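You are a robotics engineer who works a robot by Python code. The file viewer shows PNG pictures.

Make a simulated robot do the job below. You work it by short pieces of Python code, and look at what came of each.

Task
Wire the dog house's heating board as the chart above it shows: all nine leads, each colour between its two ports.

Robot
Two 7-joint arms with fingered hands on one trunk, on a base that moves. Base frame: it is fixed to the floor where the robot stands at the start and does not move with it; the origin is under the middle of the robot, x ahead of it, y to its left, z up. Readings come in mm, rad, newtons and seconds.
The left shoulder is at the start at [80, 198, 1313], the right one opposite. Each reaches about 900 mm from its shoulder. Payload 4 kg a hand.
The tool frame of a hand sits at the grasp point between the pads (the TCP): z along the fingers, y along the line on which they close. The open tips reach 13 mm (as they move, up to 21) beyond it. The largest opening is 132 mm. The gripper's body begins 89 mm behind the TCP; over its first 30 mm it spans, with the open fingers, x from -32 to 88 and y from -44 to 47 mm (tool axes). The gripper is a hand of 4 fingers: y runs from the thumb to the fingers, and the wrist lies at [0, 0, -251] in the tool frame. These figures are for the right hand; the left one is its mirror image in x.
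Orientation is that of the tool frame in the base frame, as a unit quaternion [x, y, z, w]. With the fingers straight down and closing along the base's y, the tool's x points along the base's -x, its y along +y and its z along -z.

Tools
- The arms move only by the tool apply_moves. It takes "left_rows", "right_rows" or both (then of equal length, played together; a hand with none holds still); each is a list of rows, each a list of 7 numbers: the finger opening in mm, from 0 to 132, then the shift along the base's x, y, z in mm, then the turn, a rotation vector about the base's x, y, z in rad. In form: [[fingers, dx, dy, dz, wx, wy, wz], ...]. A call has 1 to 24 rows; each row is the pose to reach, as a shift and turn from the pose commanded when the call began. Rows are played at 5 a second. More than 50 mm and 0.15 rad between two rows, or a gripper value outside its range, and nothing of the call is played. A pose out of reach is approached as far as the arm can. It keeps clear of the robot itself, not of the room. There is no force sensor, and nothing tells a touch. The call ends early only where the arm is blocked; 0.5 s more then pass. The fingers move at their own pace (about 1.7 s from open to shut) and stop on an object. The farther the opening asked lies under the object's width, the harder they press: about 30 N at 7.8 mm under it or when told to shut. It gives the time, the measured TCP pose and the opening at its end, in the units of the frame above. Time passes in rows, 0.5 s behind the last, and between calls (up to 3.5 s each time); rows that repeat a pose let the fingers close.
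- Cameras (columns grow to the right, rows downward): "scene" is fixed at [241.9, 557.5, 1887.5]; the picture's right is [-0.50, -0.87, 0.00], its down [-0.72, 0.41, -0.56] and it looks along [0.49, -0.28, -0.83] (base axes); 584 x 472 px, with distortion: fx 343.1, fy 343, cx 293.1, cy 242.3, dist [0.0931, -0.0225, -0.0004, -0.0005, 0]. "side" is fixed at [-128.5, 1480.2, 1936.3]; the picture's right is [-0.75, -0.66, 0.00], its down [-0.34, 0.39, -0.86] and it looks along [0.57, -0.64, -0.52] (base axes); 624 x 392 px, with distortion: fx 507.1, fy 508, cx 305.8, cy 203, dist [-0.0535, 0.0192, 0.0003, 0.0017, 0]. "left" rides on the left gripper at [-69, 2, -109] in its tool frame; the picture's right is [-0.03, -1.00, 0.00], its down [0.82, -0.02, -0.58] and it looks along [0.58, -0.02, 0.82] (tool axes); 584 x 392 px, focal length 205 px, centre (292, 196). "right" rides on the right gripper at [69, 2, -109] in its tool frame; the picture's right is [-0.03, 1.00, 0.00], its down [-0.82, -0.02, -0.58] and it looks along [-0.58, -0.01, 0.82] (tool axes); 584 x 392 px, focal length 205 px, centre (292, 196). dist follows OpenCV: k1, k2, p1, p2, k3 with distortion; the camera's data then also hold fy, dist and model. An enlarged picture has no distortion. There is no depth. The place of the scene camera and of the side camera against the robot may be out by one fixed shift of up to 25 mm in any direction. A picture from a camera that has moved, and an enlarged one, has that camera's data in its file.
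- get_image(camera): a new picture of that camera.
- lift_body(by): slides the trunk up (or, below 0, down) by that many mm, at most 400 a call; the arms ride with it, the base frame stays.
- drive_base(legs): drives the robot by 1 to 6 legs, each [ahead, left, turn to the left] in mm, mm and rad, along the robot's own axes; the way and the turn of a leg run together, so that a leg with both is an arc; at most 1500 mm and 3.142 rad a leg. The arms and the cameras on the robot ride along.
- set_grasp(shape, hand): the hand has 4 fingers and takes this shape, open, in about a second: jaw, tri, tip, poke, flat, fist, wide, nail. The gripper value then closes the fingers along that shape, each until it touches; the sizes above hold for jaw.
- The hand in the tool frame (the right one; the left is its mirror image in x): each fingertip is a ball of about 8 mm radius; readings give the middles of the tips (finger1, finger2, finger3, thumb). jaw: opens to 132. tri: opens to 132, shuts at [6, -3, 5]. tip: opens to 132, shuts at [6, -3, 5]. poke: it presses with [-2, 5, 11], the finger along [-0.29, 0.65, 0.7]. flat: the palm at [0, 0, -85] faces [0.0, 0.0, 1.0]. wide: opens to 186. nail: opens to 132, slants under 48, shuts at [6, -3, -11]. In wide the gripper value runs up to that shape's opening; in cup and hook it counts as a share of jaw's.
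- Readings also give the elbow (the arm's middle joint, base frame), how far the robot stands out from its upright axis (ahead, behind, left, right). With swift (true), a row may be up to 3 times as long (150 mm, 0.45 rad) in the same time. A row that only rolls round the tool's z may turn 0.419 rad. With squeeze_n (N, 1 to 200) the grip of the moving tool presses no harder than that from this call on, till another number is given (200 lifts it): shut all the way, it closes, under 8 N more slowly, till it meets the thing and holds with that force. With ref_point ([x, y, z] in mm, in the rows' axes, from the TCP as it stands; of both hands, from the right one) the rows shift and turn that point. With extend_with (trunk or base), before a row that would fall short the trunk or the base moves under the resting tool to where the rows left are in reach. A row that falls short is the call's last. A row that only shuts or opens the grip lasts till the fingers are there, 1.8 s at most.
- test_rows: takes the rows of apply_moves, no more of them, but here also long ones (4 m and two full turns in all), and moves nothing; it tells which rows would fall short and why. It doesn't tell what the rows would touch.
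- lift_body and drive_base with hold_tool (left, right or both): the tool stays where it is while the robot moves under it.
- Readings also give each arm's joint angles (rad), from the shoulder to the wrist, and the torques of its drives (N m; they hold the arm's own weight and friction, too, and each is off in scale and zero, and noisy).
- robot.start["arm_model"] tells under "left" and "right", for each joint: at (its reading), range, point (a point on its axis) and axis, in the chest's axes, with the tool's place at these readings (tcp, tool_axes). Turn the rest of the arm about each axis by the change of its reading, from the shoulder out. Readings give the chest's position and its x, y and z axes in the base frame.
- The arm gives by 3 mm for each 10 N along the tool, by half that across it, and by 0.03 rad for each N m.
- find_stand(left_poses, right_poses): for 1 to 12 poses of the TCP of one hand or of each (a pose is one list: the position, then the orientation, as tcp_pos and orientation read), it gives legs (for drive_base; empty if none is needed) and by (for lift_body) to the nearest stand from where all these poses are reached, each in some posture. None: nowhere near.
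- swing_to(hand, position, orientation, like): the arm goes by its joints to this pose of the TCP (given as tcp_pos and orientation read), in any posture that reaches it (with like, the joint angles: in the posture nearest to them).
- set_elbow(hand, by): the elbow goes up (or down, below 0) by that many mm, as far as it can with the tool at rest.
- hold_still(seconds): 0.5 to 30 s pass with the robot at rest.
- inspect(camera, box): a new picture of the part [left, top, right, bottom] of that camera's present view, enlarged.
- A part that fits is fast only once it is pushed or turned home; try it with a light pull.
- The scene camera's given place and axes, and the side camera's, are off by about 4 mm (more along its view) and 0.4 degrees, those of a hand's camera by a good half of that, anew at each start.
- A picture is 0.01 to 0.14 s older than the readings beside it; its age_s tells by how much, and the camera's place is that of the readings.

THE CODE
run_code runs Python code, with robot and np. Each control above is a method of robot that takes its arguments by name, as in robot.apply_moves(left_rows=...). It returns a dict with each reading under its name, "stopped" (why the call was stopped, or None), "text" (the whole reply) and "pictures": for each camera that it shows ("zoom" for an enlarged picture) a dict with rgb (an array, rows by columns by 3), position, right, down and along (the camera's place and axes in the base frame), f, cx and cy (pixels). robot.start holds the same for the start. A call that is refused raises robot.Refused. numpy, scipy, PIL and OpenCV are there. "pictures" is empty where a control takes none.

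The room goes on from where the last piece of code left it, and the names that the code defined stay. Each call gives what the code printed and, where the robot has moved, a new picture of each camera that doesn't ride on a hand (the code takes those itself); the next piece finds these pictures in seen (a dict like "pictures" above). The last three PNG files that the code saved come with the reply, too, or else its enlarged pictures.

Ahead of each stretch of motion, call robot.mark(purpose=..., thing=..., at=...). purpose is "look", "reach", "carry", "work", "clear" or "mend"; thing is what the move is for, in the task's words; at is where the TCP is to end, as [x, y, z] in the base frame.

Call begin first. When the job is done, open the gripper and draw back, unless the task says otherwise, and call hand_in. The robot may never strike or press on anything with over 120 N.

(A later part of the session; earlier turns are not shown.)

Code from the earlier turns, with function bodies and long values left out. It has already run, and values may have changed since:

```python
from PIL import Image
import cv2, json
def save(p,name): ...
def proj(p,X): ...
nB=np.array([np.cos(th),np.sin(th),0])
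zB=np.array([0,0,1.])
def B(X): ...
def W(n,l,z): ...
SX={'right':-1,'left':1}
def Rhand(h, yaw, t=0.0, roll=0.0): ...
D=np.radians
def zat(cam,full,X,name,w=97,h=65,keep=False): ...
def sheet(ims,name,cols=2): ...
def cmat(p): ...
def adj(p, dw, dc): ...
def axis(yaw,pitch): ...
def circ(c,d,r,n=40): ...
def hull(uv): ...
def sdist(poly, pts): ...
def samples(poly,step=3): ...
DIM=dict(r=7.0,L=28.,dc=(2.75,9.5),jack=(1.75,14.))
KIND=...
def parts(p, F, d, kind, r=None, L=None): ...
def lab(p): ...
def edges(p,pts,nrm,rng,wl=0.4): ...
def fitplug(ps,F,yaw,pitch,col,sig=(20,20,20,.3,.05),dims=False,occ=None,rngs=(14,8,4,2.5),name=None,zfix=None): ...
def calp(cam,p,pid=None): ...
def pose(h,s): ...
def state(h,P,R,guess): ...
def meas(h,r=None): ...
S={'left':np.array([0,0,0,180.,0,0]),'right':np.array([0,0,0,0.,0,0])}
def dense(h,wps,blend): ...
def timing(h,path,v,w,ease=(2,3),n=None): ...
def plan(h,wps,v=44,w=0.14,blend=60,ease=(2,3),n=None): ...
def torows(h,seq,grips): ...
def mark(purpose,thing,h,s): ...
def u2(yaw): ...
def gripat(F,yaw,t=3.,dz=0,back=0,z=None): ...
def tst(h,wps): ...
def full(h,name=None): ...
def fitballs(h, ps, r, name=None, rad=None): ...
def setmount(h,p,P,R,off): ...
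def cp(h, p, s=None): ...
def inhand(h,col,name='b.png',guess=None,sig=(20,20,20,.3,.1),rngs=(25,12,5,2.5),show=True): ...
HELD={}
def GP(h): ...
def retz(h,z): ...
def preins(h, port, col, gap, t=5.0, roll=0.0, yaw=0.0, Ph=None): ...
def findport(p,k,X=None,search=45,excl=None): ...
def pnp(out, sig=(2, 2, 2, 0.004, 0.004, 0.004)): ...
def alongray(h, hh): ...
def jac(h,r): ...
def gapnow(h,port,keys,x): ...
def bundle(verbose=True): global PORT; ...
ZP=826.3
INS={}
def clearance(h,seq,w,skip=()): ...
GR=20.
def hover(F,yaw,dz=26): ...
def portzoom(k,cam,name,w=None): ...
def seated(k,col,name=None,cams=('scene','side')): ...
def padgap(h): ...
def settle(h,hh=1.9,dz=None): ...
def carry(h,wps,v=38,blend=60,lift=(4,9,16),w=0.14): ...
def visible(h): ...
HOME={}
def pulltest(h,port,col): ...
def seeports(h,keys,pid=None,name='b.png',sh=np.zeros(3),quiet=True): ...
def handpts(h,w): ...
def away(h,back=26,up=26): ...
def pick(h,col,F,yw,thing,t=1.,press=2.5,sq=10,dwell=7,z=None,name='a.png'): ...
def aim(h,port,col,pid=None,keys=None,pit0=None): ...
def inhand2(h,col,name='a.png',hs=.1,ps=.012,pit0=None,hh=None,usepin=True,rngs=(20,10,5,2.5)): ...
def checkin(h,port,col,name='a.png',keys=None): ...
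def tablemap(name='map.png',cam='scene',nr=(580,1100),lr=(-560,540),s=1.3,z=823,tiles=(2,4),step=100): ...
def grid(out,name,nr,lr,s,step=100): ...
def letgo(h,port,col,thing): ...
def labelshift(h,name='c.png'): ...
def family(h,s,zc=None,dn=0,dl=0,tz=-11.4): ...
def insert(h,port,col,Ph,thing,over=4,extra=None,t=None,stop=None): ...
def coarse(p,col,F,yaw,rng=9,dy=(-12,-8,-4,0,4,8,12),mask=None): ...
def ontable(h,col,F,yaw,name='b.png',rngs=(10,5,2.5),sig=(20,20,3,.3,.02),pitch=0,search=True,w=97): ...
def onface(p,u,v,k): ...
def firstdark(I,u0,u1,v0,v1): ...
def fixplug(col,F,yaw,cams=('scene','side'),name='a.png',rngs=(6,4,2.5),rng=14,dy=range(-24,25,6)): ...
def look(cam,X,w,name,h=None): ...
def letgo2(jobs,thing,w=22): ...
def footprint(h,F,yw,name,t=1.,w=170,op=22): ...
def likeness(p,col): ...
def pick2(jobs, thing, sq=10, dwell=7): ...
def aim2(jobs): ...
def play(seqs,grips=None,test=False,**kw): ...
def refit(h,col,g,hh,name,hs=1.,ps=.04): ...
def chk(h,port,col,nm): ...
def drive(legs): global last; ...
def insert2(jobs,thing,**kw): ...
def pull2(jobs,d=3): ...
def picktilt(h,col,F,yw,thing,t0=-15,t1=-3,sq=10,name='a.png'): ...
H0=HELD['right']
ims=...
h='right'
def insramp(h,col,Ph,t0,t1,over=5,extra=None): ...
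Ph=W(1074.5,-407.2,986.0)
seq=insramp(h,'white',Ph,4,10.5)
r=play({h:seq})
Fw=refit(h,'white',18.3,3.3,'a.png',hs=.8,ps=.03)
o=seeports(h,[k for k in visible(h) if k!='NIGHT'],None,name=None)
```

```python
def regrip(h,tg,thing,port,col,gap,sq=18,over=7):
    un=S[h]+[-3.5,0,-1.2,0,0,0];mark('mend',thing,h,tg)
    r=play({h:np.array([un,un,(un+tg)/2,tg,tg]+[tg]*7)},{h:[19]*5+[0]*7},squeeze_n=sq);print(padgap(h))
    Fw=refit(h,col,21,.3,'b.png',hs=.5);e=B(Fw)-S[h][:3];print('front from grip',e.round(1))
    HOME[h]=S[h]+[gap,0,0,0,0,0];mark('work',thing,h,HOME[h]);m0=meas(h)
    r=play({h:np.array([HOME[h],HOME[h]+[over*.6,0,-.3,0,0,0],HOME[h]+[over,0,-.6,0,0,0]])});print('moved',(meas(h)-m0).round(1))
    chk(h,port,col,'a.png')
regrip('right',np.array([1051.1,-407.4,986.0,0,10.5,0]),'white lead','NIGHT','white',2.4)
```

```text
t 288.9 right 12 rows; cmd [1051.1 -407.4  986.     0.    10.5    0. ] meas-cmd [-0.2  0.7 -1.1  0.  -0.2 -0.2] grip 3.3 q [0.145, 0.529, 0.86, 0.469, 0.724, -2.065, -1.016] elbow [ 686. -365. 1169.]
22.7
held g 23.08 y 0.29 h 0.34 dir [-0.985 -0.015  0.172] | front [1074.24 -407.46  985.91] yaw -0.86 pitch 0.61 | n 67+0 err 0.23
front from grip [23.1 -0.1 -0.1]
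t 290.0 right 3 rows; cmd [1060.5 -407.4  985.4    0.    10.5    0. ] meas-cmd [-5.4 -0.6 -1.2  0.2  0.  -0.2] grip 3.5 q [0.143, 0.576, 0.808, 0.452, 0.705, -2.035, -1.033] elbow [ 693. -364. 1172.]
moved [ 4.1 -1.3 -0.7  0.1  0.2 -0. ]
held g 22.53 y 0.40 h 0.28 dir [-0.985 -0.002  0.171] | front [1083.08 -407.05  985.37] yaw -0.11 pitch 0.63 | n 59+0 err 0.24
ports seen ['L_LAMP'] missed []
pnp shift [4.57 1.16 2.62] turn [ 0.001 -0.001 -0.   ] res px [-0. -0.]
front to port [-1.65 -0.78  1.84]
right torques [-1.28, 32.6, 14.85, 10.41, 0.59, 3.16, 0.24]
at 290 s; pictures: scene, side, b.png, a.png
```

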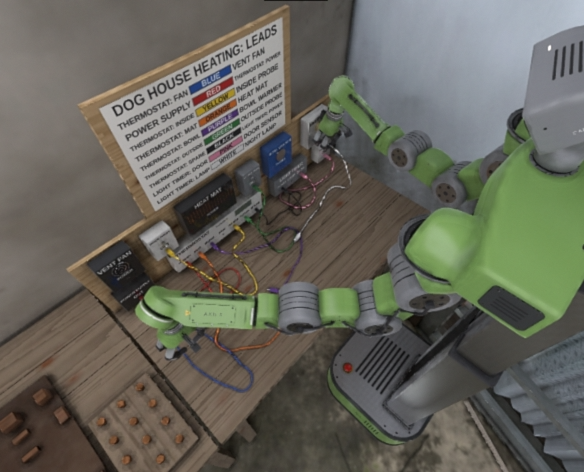

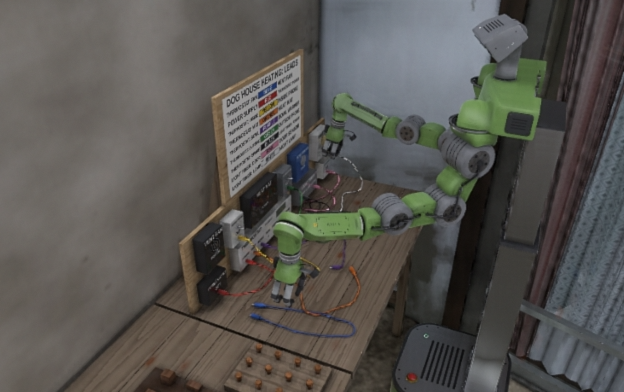

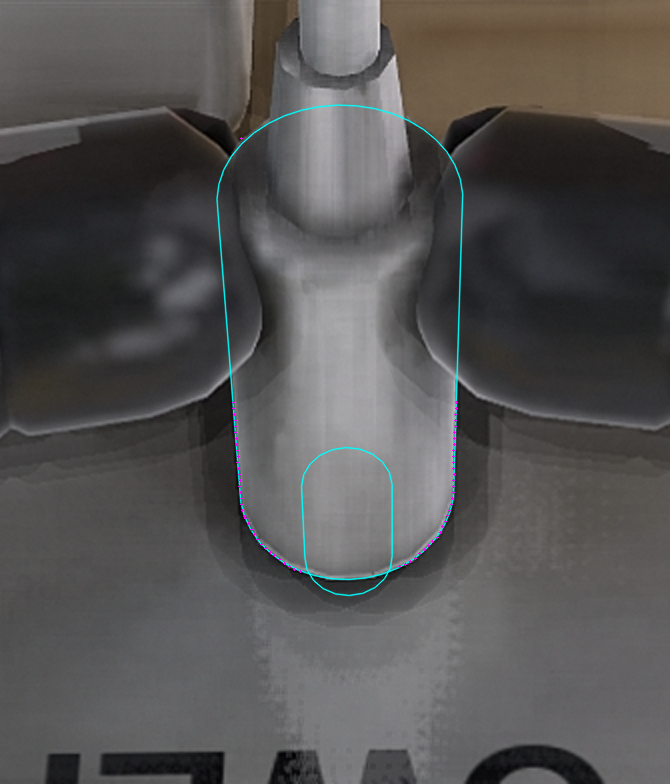

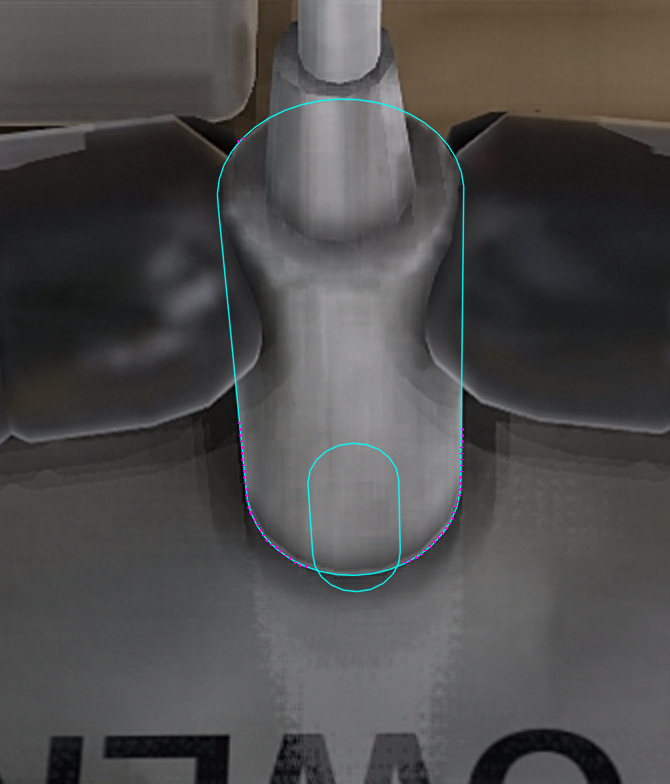

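```python
HOME['right']=np.array([1054.3,-407.4,985.7,0,10.5,0])
pull2({'right':('NIGHT','white')})
Fw1,yw1=fixplug('white',(885,-70),105,cams=('scene',),name='b.png',rng=8,dy=range(-12,13,6))
save(look('scene',(890,-90,826),50,'z'),'c.png');Image.open('a.png').save('a.png')
print('L_LAMP');
for t,ro in((10,0),(9,5),(7,10),(5,12)):
    clearance('right',[np.array([1058,-253,866.5,0,t,ro])],19)
INS['BOWLW']='purple'
for t,ro in((10,0),(9,5),(7,10),(5,12)):
    clearance('right',[np.array([1058,-253,866.5,0,t,ro])],19)
del INS['BOWLW']
```

```text
t 290.8 right 2 rows; cmd [1051.3 -407.4  985.7    0.    10.5    0. ] meas-cmd [ 2.7 -1.1  0.8  0.   0.  -0.2] grip 3.4 q [0.145, 0.536, 0.855, 0.466, 0.719, -2.058, -1.019] elbow [ 688. -362. 1169.]
right hand against home -0.3
held g 22.90 y 0.34 h 0.33 dir [-0.982 -0.012  0.19 ] | front [1074.25 -407.32  985.19] yaw -0.66 pitch -0.47 | n 62+0 err 0.27
ports seen ['L_LAMP'] missed ['BOWLW']
pnp shift [-2.7   1.71  0.45] turn [0. 0. 0.] res px [-0.  0.]
front to port [-0.14  0.03 -0.24]
right torques [-0.51, 26.36, 12.35, 6.89, 0.53, 0.41, 0.19]
white front [883.8 -67.7 826.3] yaw 104.5 31 0.29
L_LAMP
clear: {'device': (2.6, 'box', 0), 'stub': (29.1, 'link6', 0), 'plug': (3.3, 'finger', 0)}
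clear: {'device': (1.4, 'box', 0), 'stub': (36.0, 'link6', 0), 'plug': (1.9, 'finger', 0)}
clear: {'device': (5.5, 'box', 0), 'board': (39.2, 'box', 0), 'plug': (-1.7, 'finger', 0)}
clear: {'device': (8.2, 'box', 0), 'board': (35.7, 'box', 0), 'plug': (-3.0, 'finger', 0)}
clear: {'device': (2.6, 'box', 0), 'stub': (29.1, 'link6', 0), 'plug': (3.3, 'finger', 0)}
clear: {'device': (1.4, 'box', 0), 'stub': (36.0, 'link6', 0), 'plug': (1.9, 'finger', 0)}
clear: {'device': (5.5, 'box', 0), 'board': (39.2, 'box', 0), 'plug': (-1.7, 'finger', 0)}
clear: {'device': (8.2, 'box', 0), 'board': (35.7, 'box', 0), 'plug': (-3.0, 'finger', 0)}
at 291 s; pictures: scene, side, b.png, c.png, a.png
```

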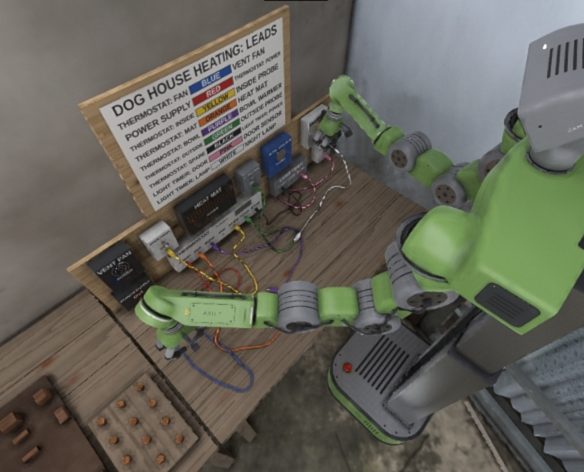

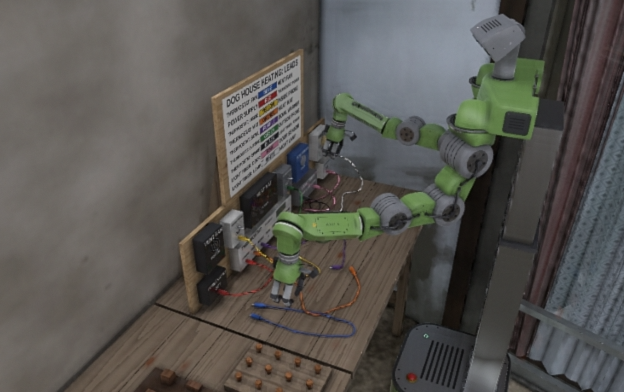

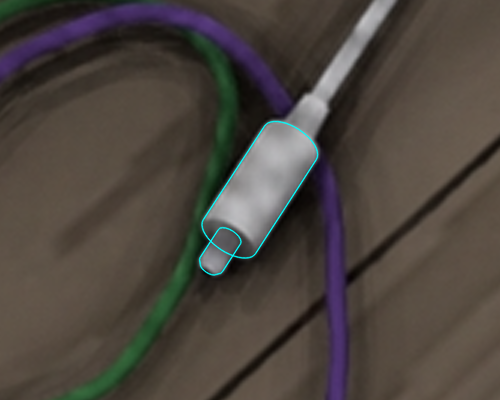

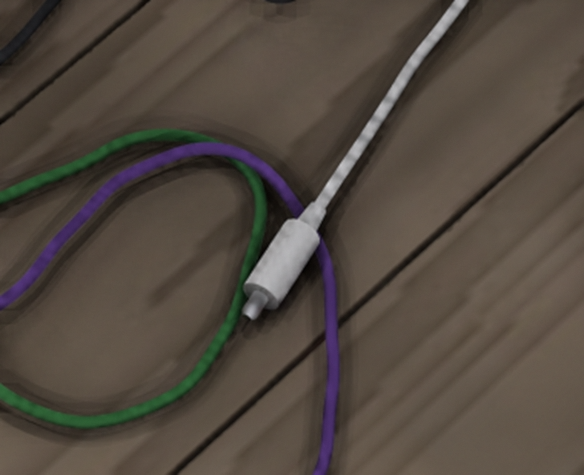

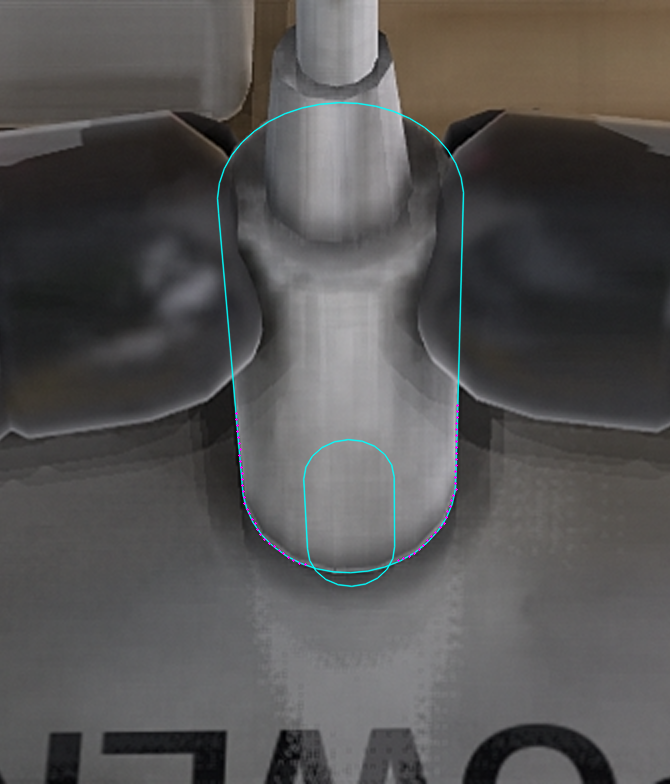

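```python
r=letgo2({'right':('NIGHT','white')},'white lead',w=22)
Fc=Fw1-np.r_[34*u2(yw1)[:2],0];hvR=hover(Fc,yw1)
seqR=plan('right',[away('right',30,24),[950,-330,1000,25,4,0],hvR+[10,-25,35,-12,0,0],hvR],blend=50,w=.147)
clearance('right',seqR,22,skip=['NIGHT']);print(len(seqR))
mark('reach','white lead','right',hvR);r=play({'right':seqR})
Fw1,yw1=ontable('right','white',Fw1,yw1,name='b.png')
footprint('right',Fw1,yw1,'a.png',op=18);footprint('right',Fw1-np.r_[34*u2(yw1)[:2],0],yw1,'c.png',w=200)
```

```text
t 292.6 right 3 rows; cmd [1053.6 -407.4  985.7    0.    10.5    0. ] meas-cmd [ 1.9  0.4  0.2  0.  -0.1 -0.2] grip 22.4 q [0.145, 0.552, 0.84, 0.459, 0.716, -2.051, -1.025] elbow [ 691. -364. 1170.]
clear: {'device': (22.6, 'box', 0), 'stub': (31.8, 'finger', 0)}
16
t 296.2 right 16 rows; cmd [ 897.4 -119.9  854.3  104.5    1.     0. ] meas-cmd [ 1.3 -1.  -1.4  0.2 -0.3  0.5] grip 22.4 q [-0.374, 0.227, 0.754, 0.754, 0.766, -2.159, -2.272] elbow [ 617. -250. 1080.]
plug front [881.55 -64.7  827.39] yaw,pitch [103.3   -2.48] 127 0.16
at 296 s; pictures: scene, side, b.png, a.png, c.png
```

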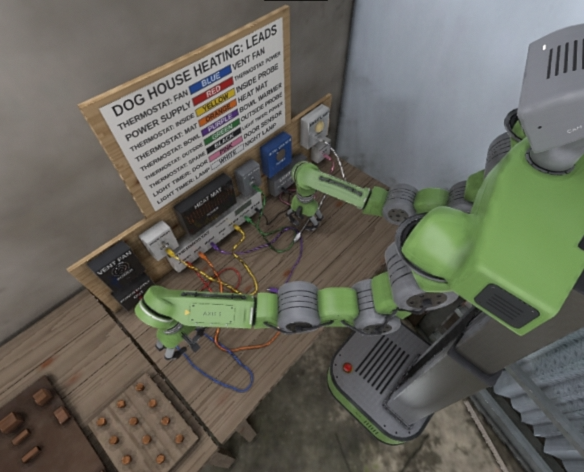

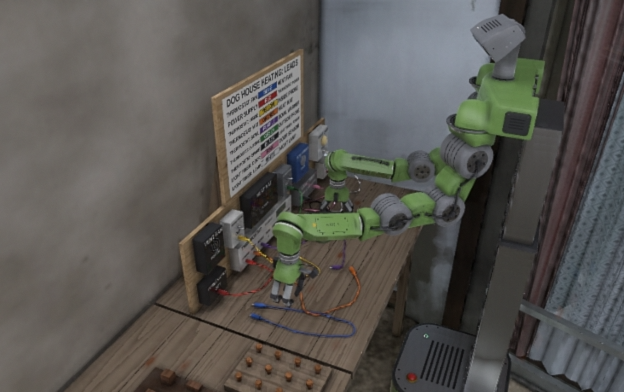

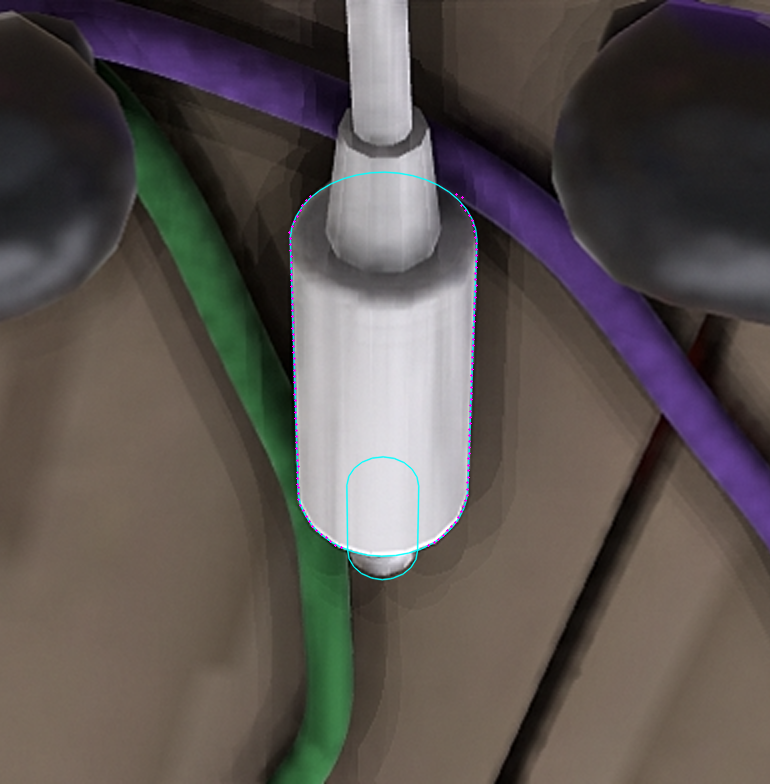

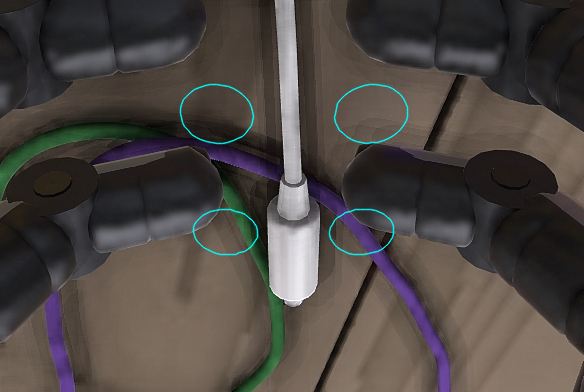

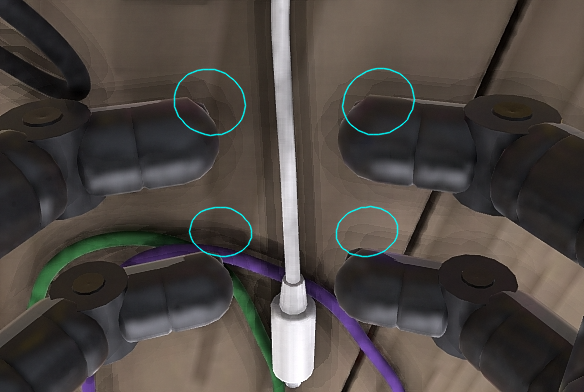

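```python
h='right';g=gripat(Fw1-np.r_[38*u2(yw1)[:2],0],yw1,t=0,z=827.)
mark('reach','white lead',h,g);down=plan(h,[g],v=14,ease=(1,2))
r=play({h:np.vstack([down]+[down[-1:]]*7)},{h:[22]*(len(down)+1)+[0]*6},squeeze_n=8);print(r['right_fingertips'],padgap(h))
f=cp(h,full(h));save(zat(h,f,W(*Fw1)-45*axis(D(yw1),0),'zp',150,100),'a.png')
```

```text
t 298.8 right 10 rows; cmd [ 894.9 -121.1  827.   103.3    0.     0. ] meas-cmd [ 2.3 -0.4  2.3  0.1 -0.2  0. ] grip 0.0 q [-0.38, 0.227, 0.696, 0.761, 0.7, -2.075, -2.293] elbow [ 614. -253. 1075.]
[[17.7, 6.5, -9.5], [-18.1, 7.2, -9.4], [-17.2, -7.4, -9.8], [18.9, -8.0, -10.1]] 14.6
at 299 s; pictures: scene, side, a.png
```

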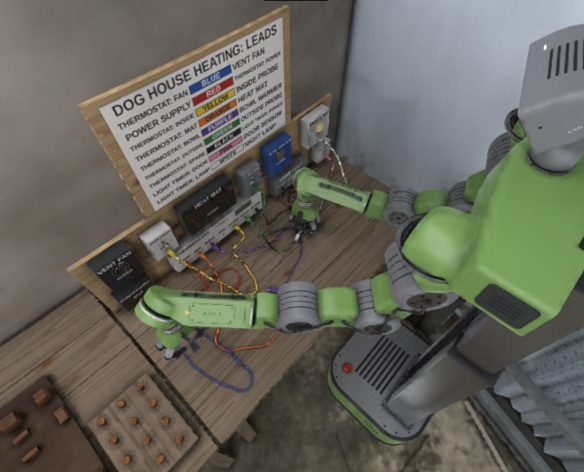

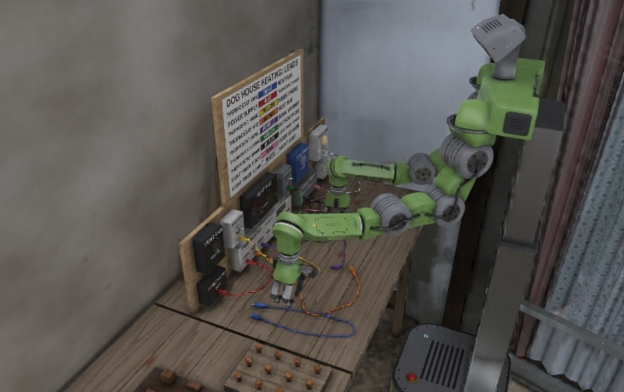

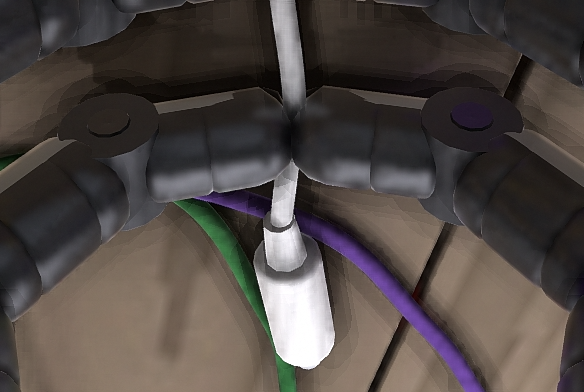

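```python
s=S[h].copy();end=np.array([815,-168,829,120,0,0.])
mark('carry','white lead',h,end)
r=play({h:np.array([s+[0,0,z,0,0,0] for z in(5,12,22,34,44)])});print(padgap(h))
f=cp(h,full(h));P,R=pose(h,S[h]);save(zat(h,f,P+R@(GP(h)+[SX[h]*15,0,15]),'zp',180,120),'a.png');save(look('scene',(885,-100,840),50,'z'),'c.png')
```

```text
t 300.5 right 5 rows; cmd [ 894.9 -121.1  871.   103.3    0.     0. ] meas-cmd [ 0.3 -2.  -1.5  0.1 -0.2  0. ] grip 0.0 q [-0.382, 0.19, 0.824, 0.764, 0.787, -2.222, -2.204] elbow [ 613. -257. 1085.]
14.6
at 301 s; pictures: scene, side, a.png, c.png
```

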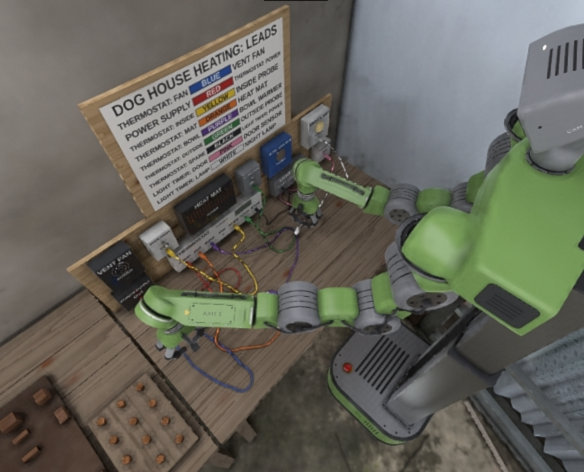

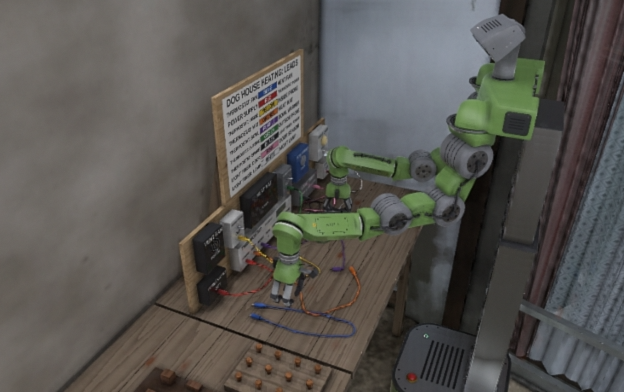

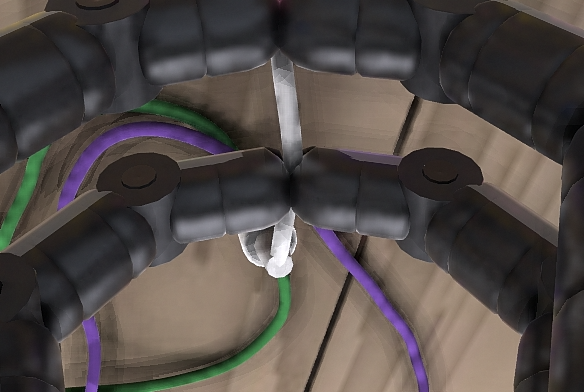

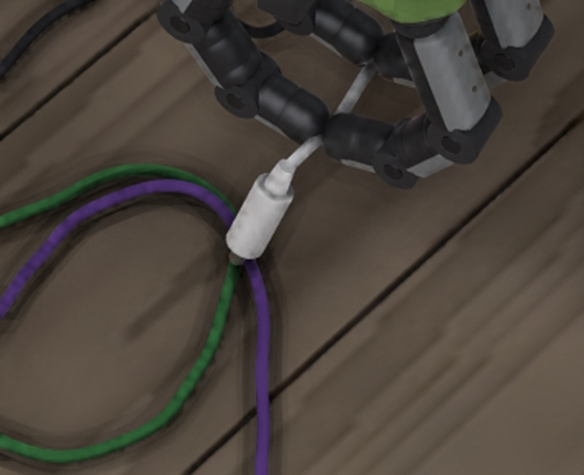

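```python
end=np.array([828,-186,829.5,122,0,0.])
seq=plan(h,[[880,-122,888,105,0,0],[790,-125,888,120,0,0],[800,-142,868,122,0,0],[822,-177,836,122,0,0],end],v=32,blend=[15,18,10,8],ease=(1.5,2.5))
mark('carry','white lead',h,end)
r=play({h:np.vstack([seq,[end]*3])},{h:[0]*len(seq)+[22]*3})
Fw1=np.r_[end[:2]+58*u2(122)[:2],ZP];yw1=122
Fw1,yw1=fixplug('white',Fw1,yw1,cams=('scene',),name='b.png',rng=14,dy=range(-36,37,6))
f=cp(h,full(h));save(zat(h,f,W(*Fw1)-35*axis(D(yw1),0),'zp',170,114),'a.png')
```

```text
t 303.8 right 11 rows; cmd [ 828.  -186.   829.5  122.     0.     0. ] meas-cmd [ 1.3  0.1 -1.6  0.  -0.   0.4] grip 20.1 q [-0.298, -0.136, 0.871, 1.044, 0.796, -2.234, -2.606] elbow [ 546. -293. 1039.]
white front [ 788.9 -147.2  826.3] yaw 131.8 31 0.13
at 304 s; pictures: scene, side, b.png, a.png
```

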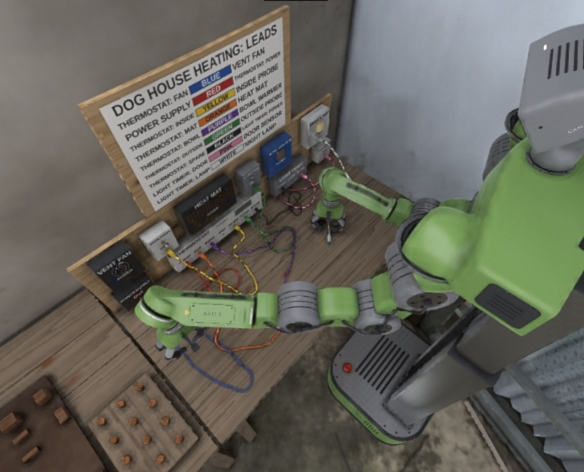

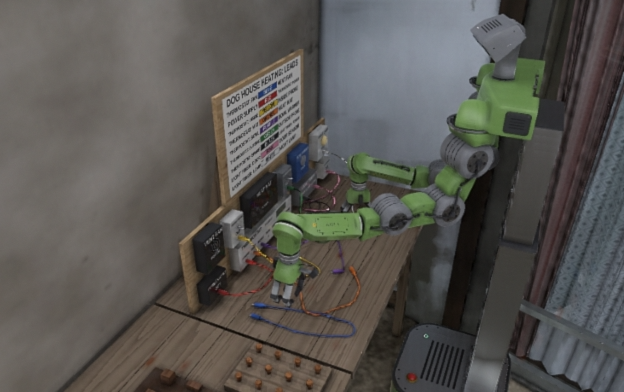

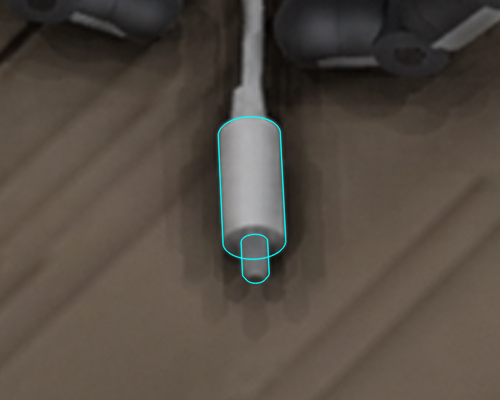

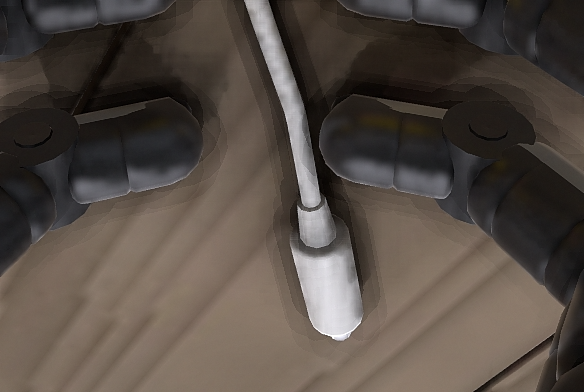

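```python
Fw1,yw1=ontable(h,'white',Fw1+[-2,2,0],yw1,name='b.png',rngs=(8,4,2.5),sig=(20,20,1.5,.3,.01))
g=gripat(Fw1,yw1,t=1,z=827.5+1.5+.6-2.8);print(g)
mark('reach','white lead',h,g)
down=plan(h,[S[h]+[0,0,14,0,0,0],g+[0,0,16,0,0,0],g],v=20,blend=10,ease=(1,2))
r=play({h:np.vstack([down]+[down[-1:]]*8)},{h:[22]*(len(down)+1)+[0]*7},squeeze_n=10);print(r['right_fingertips'],padgap(h))
HELD[h]=(GP(h)+np.array([SX[h]*GR,0,2.0]),np.array([SX[h]*1.,0,.022]));inhand2(h,'white','a.png',hs=.6,ps=.01,rngs=(25,12,5,2.5));
```

```text
plug front [ 784.55 -147.32  827.61] yaw,pitch [131.59  -0.55] 145 0.12
[ 797.828 -162.281  826.8    131.588    1.       0.   ]
t 307.4 right 12 rows; cmd [ 797.8 -162.3  826.8  131.6    1.     0. ] meas-cmd [ 2.1  0.9  0.8  0.1 -0.3  0.2] grip 4.2 q [-0.375, -0.209, 0.897, 1.107, 0.822, -2.257, -2.679] elbow [ 528. -289. 1037.]
[[18.0, 6.0, -10.9], [-17.8, 12.4, -12.0], [-18.0, -11.2, -11.7], [19.5, -8.2, -10.9]] 23.6
held g 18.97 y 0.49 h 1.41 dir [-0.999  0.032  0.026] | front [ 784.4  -148.82  825.24] yaw 133.45 pitch -0.47 | n 77+44 err 0.34
at 307 s; pictures: scene, side, b.png, a.png
```

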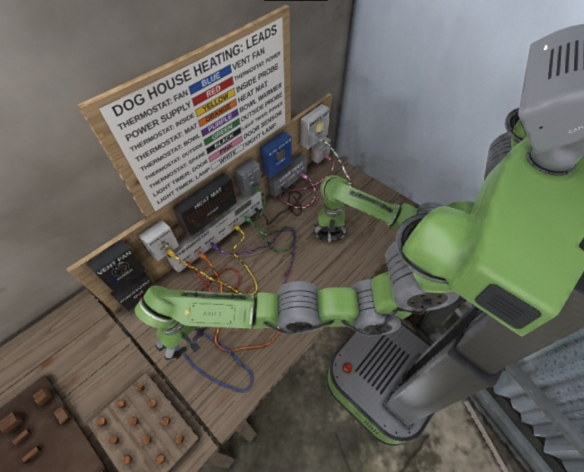

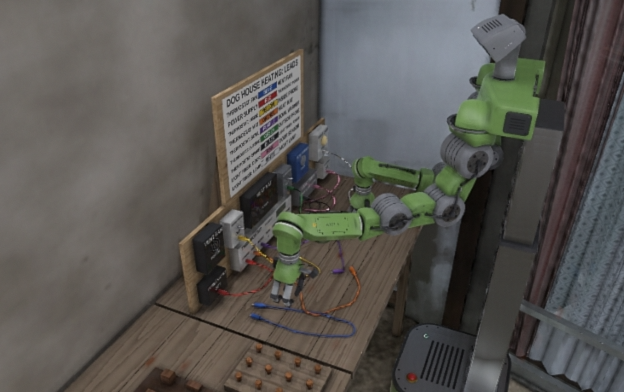

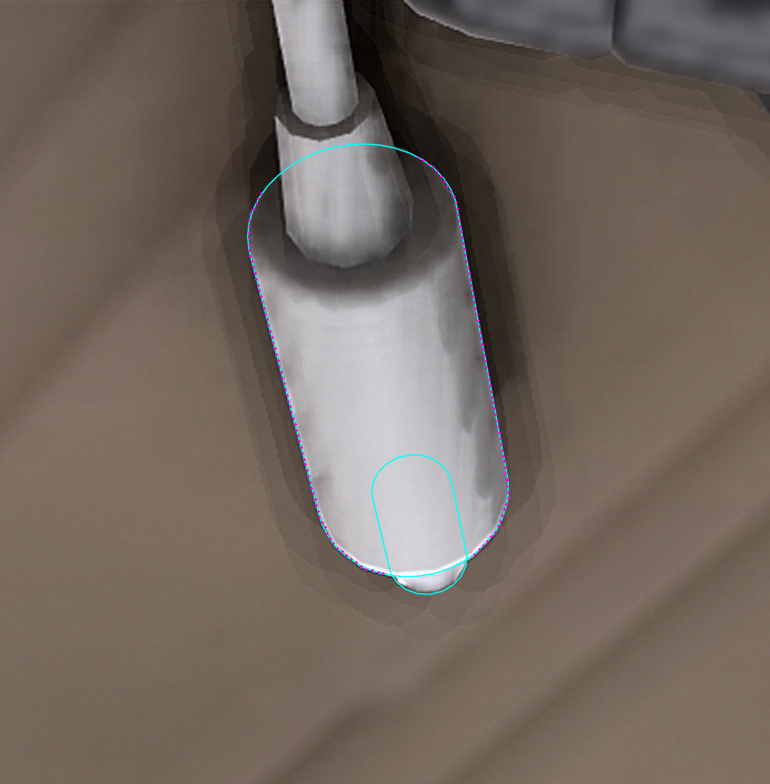

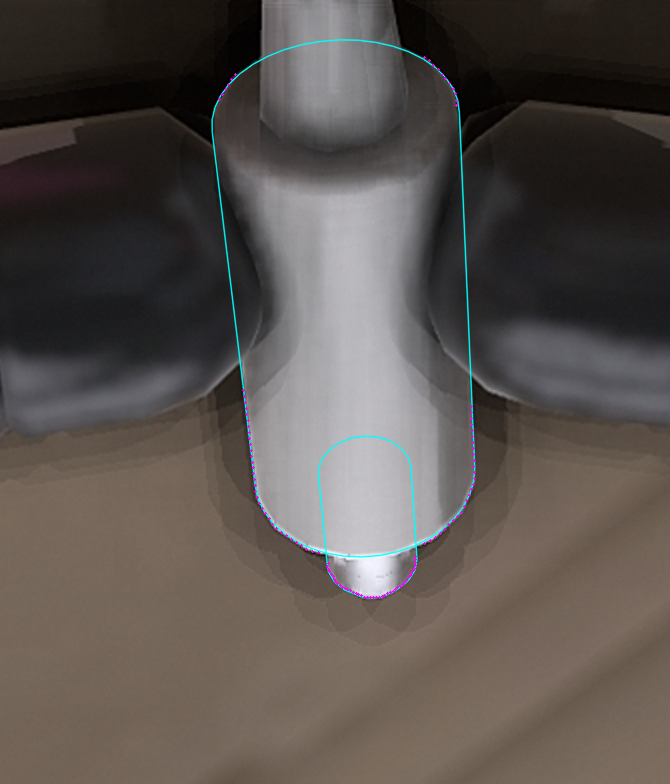

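```python
piR=preins(h,'L_LAMP','white',13,t=10.5,yaw=-2)
seq=carry(h,[[850,-205,905,85,3,0],[975,-253,900,10,8,0],piR+[-10,0,10,0,0,0],piR],blend=[50,50,15],w=.147);print(len(seq));clearance(h,seq,6)
mark('carry','white lead',h,piR);r=play({h:seq});print(padgap(h))
PH=aim2({'right':('L_LAMP','white','r6')})
inhand2(h,'white',None,hs=2,hh=2.5,ps=.05,pit0=HELD[h][1][2],rngs=(5,3,2))
```

```text
22
clear: {'device': (25.6, 'box', 21), 'plug': (7.1, 'finger', 21)}
t 312.2 right 22 rows; cmd [1036.1 -253.8  861.3   -2.    10.5    0. ] meas-cmd [ 1.5  2.4  1.8  0.4 -0.1 -0.1] grip 3.2 q [-0.138, 0.431, 0.728, 0.45, 0.494, -1.716, -0.88] elbow [ 671. -293. 1119.]
23.6
held g 18.66 y 0.39 h 1.51 dir [-0.999  0.034  0.035] | front [1054.82 -253.38  862.61] yaw -0.04 pitch 8.48 | n 77+44 err 0.38
ports seen ['L_LAMP'] missed []
pnp shift [-0.5  -0.64 -0.83] turn [-0.     0.001 -0.   ] res px [0. 0.]
port [1076.42 -254.03  863.43] layout [1076.97 -253.32  864.35]
held g 18.87 y 0.39 h 1.66 dir [-0.999  0.034  0.037] | front [1055.06 -253.39  862.47] yaw -0.06 pitch 8.39 | n 74+44 err 0.34
at 312 s; pictures: scene, side, hand.png, c.png, a.png
```

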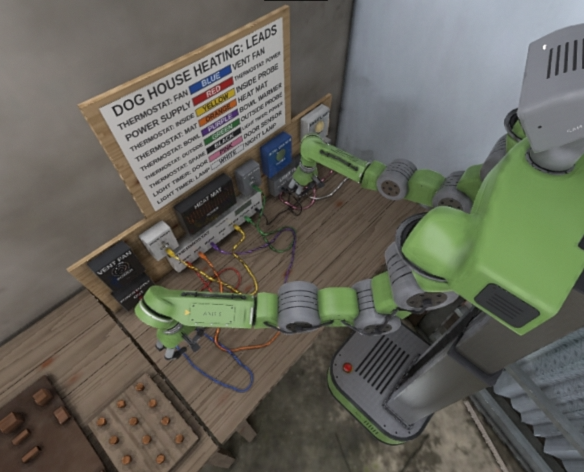

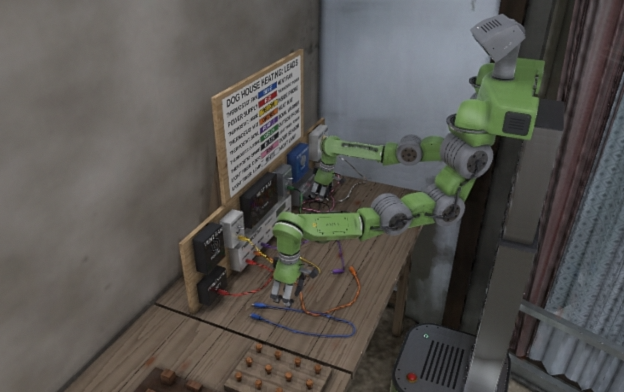

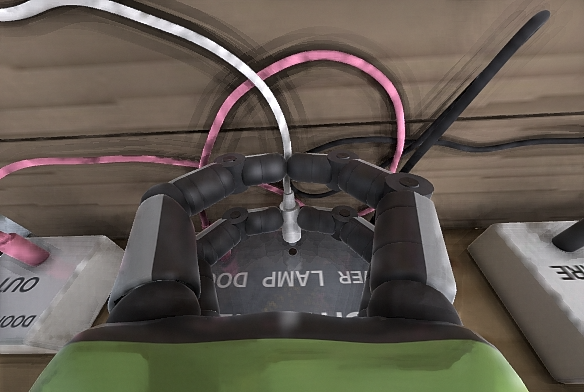

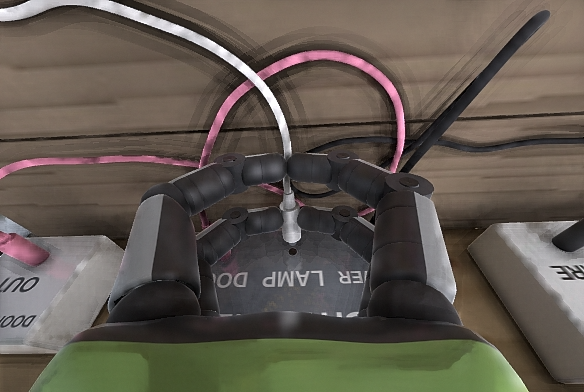

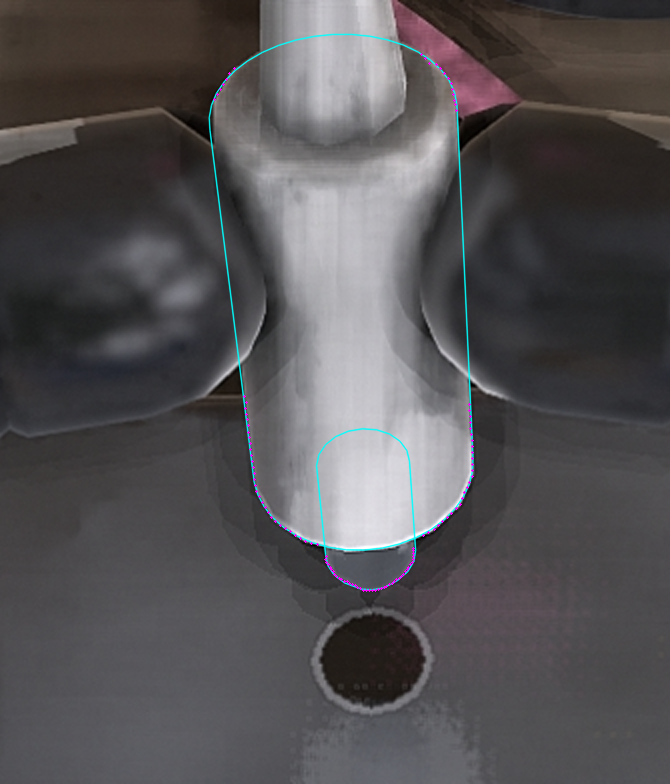

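```python
insert2({'right':('L_LAMP','white')},'white lead',over=5.5)
```

```text
gap 12.5 misalign 8.4 deg first step [ 5.5 -0.7 -0.1  0.1  0.   0. ]
clear: {'device': (4.3, 'box', 0), 'stub': (31.0, 'link6', 0), 'plug': (9.3, 'finger', 0)}
t 314.4 right 8 rows; cmd [1062.7 -254.4  867.6   -1.9   10.5    0. ] meas-cmd [-6.4 -0.1 -2.3  0.1 -0.1 -0. ] grip 3.2 q [-0.129, 0.588, 0.593, 0.377, 0.468, -1.651, -0.911] elbow [ 693. -293. 1137.]
right [3.36, 36.55, 16.46, 12.01, -0.88, 2.53, 0.17] short of home by 0.9 pad 23.6
held g 16.80 y 0.55 h 1.60 dir [-0.985  0.093  0.146] | front [1079.8  -252.87  866.65] yaw 3.42 pitch 2.06 | n 70+0 err 0.32
ports seen [] missed []
right torques [3.36, 36.55, 16.46, 12.01, -0.88, 2.53, 0.17]
at 315 s; pictures: scene, side, a.png
```

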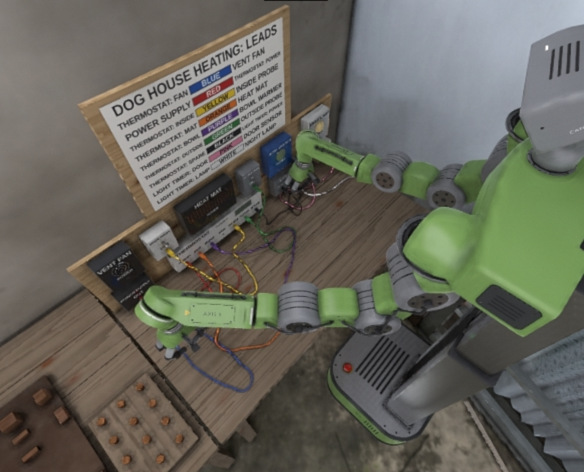

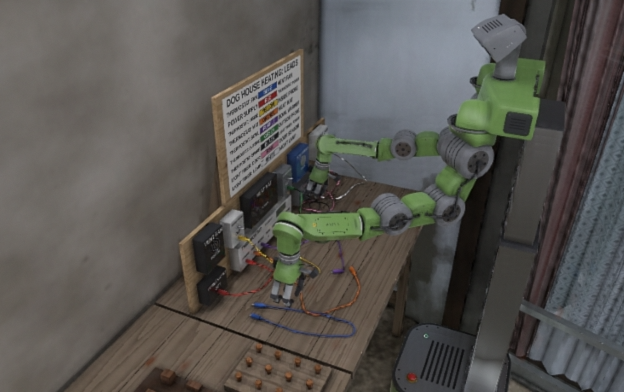

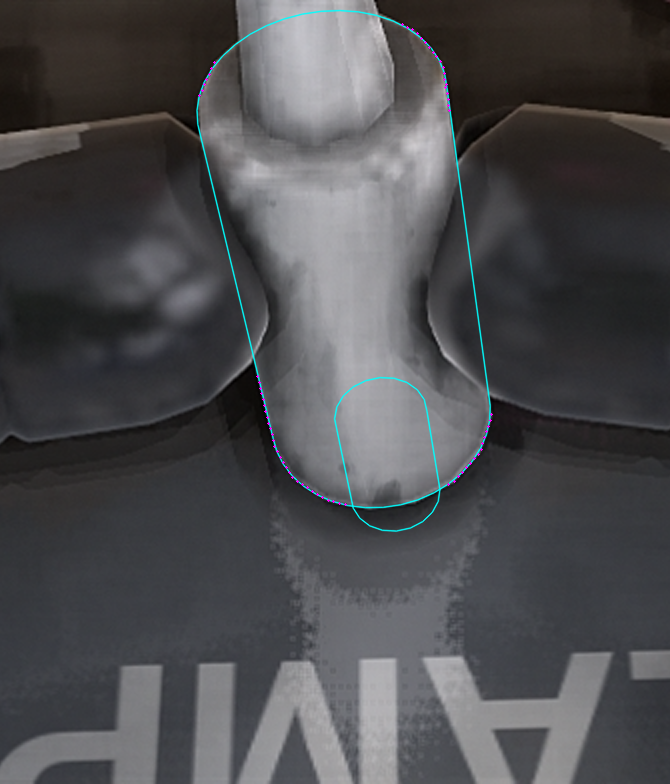

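```python
s=S[h].copy();r=play({h:np.array([s+[0,1.2,0,0,0,0],s+[1.5,2.2,.3,0,0,0]])})
chk(h,'L_LAMP','white','a.png');sheet(seated('L_LAMP','white')+seated('NIGHT','white'),'c.png',4)
```

```text
t 315.2 right 2 rows; cmd [1064.2 -252.2  867.9   -1.9   10.5    0. ] meas-cmd [-3.8 -0.8 -1.4  0.   0.  -0. ] grip 3.2 q [-0.131, 0.606, 0.579, 0.372, 0.464, -1.644, -0.911] elbow [ 696. -289. 1139.]
held g 16.48 y 0.49 h 1.56 dir [-0.982  0.055  0.179] | front [1081.01 -251.39  866.42] yaw 1.18 pitch 0.15 | n 66+0 err 0.26
ports seen [] missed []
right torques [1.97, 34.44, 15.67, 10.55, -0.64, 2.16, 0.2]
at 315 s; pictures: scene, side, a.png, c.png
```

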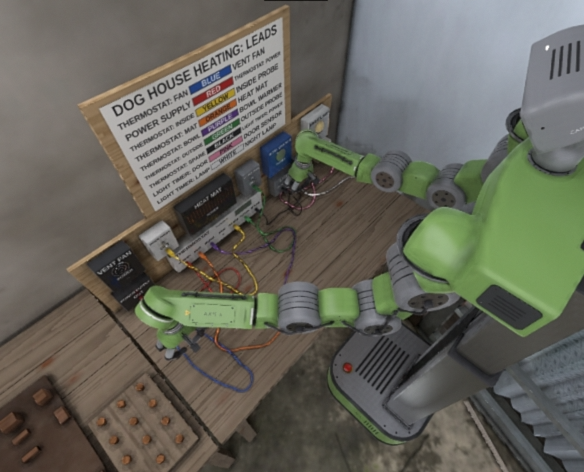

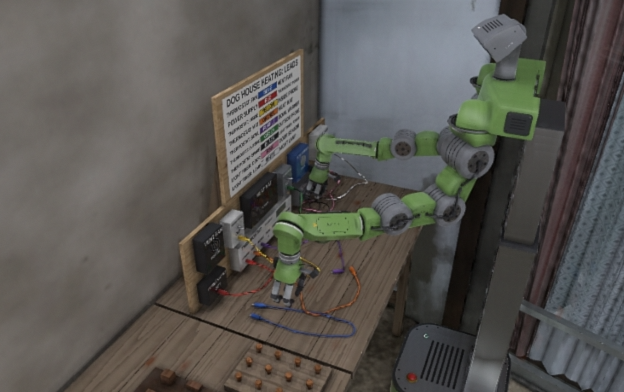

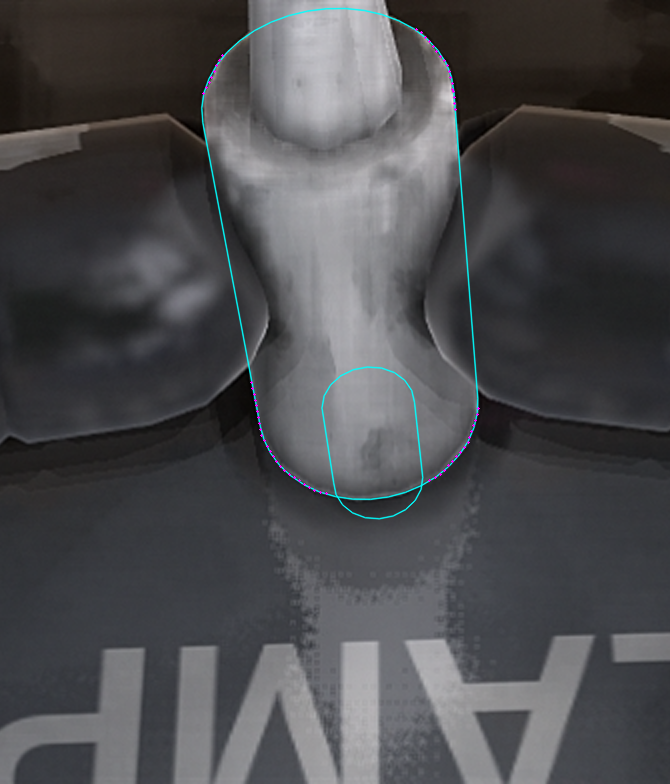

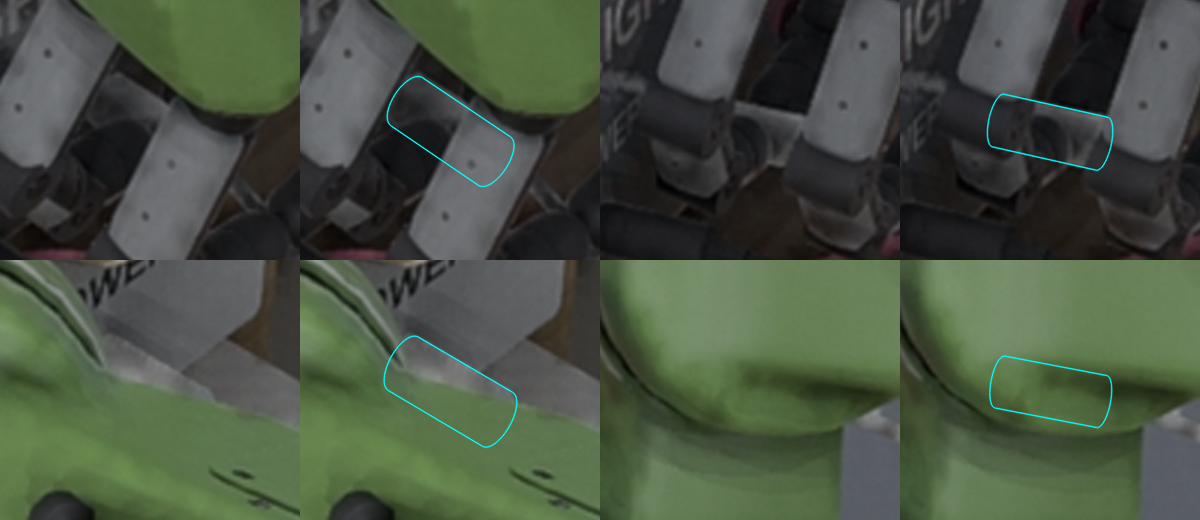

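```python
HOME['right']=np.array([1059.3,-252.4,866.3,-1.9,10.5,0])
pull2({'right':('L_LAMP','white')})
tablemap('map.png','side');tablemap('map2.png','scene');Image.open('a.png').save('a.png')
```

```text
t 316.5 right 2 rows; cmd [1056.3 -252.4  866.3   -1.9   10.5    0. ] meas-cmd [ 2.3 -0.7 -0.7 -0.1  0.   0.1] grip 2.9 q [-0.133, 0.56, 0.625, 0.391, 0.473, -1.663, -0.901] elbow [ 690. -293. 1134.]
right hand against home -0.7
held g 17.62 y 0.60 h 1.50 dir [-0.986  0.045  0.158] | front [1074.21 -251.61  865.26] yaw 0.65 pitch 1.41 | n 65+0 err 0.30
ports seen [] missed []
right torques [1.05, 22.9, 10.77, 5.33, 0.09, -0.52, 0.13]
at 317 s; pictures: scene, side, map.png, map2.png, a.png
```

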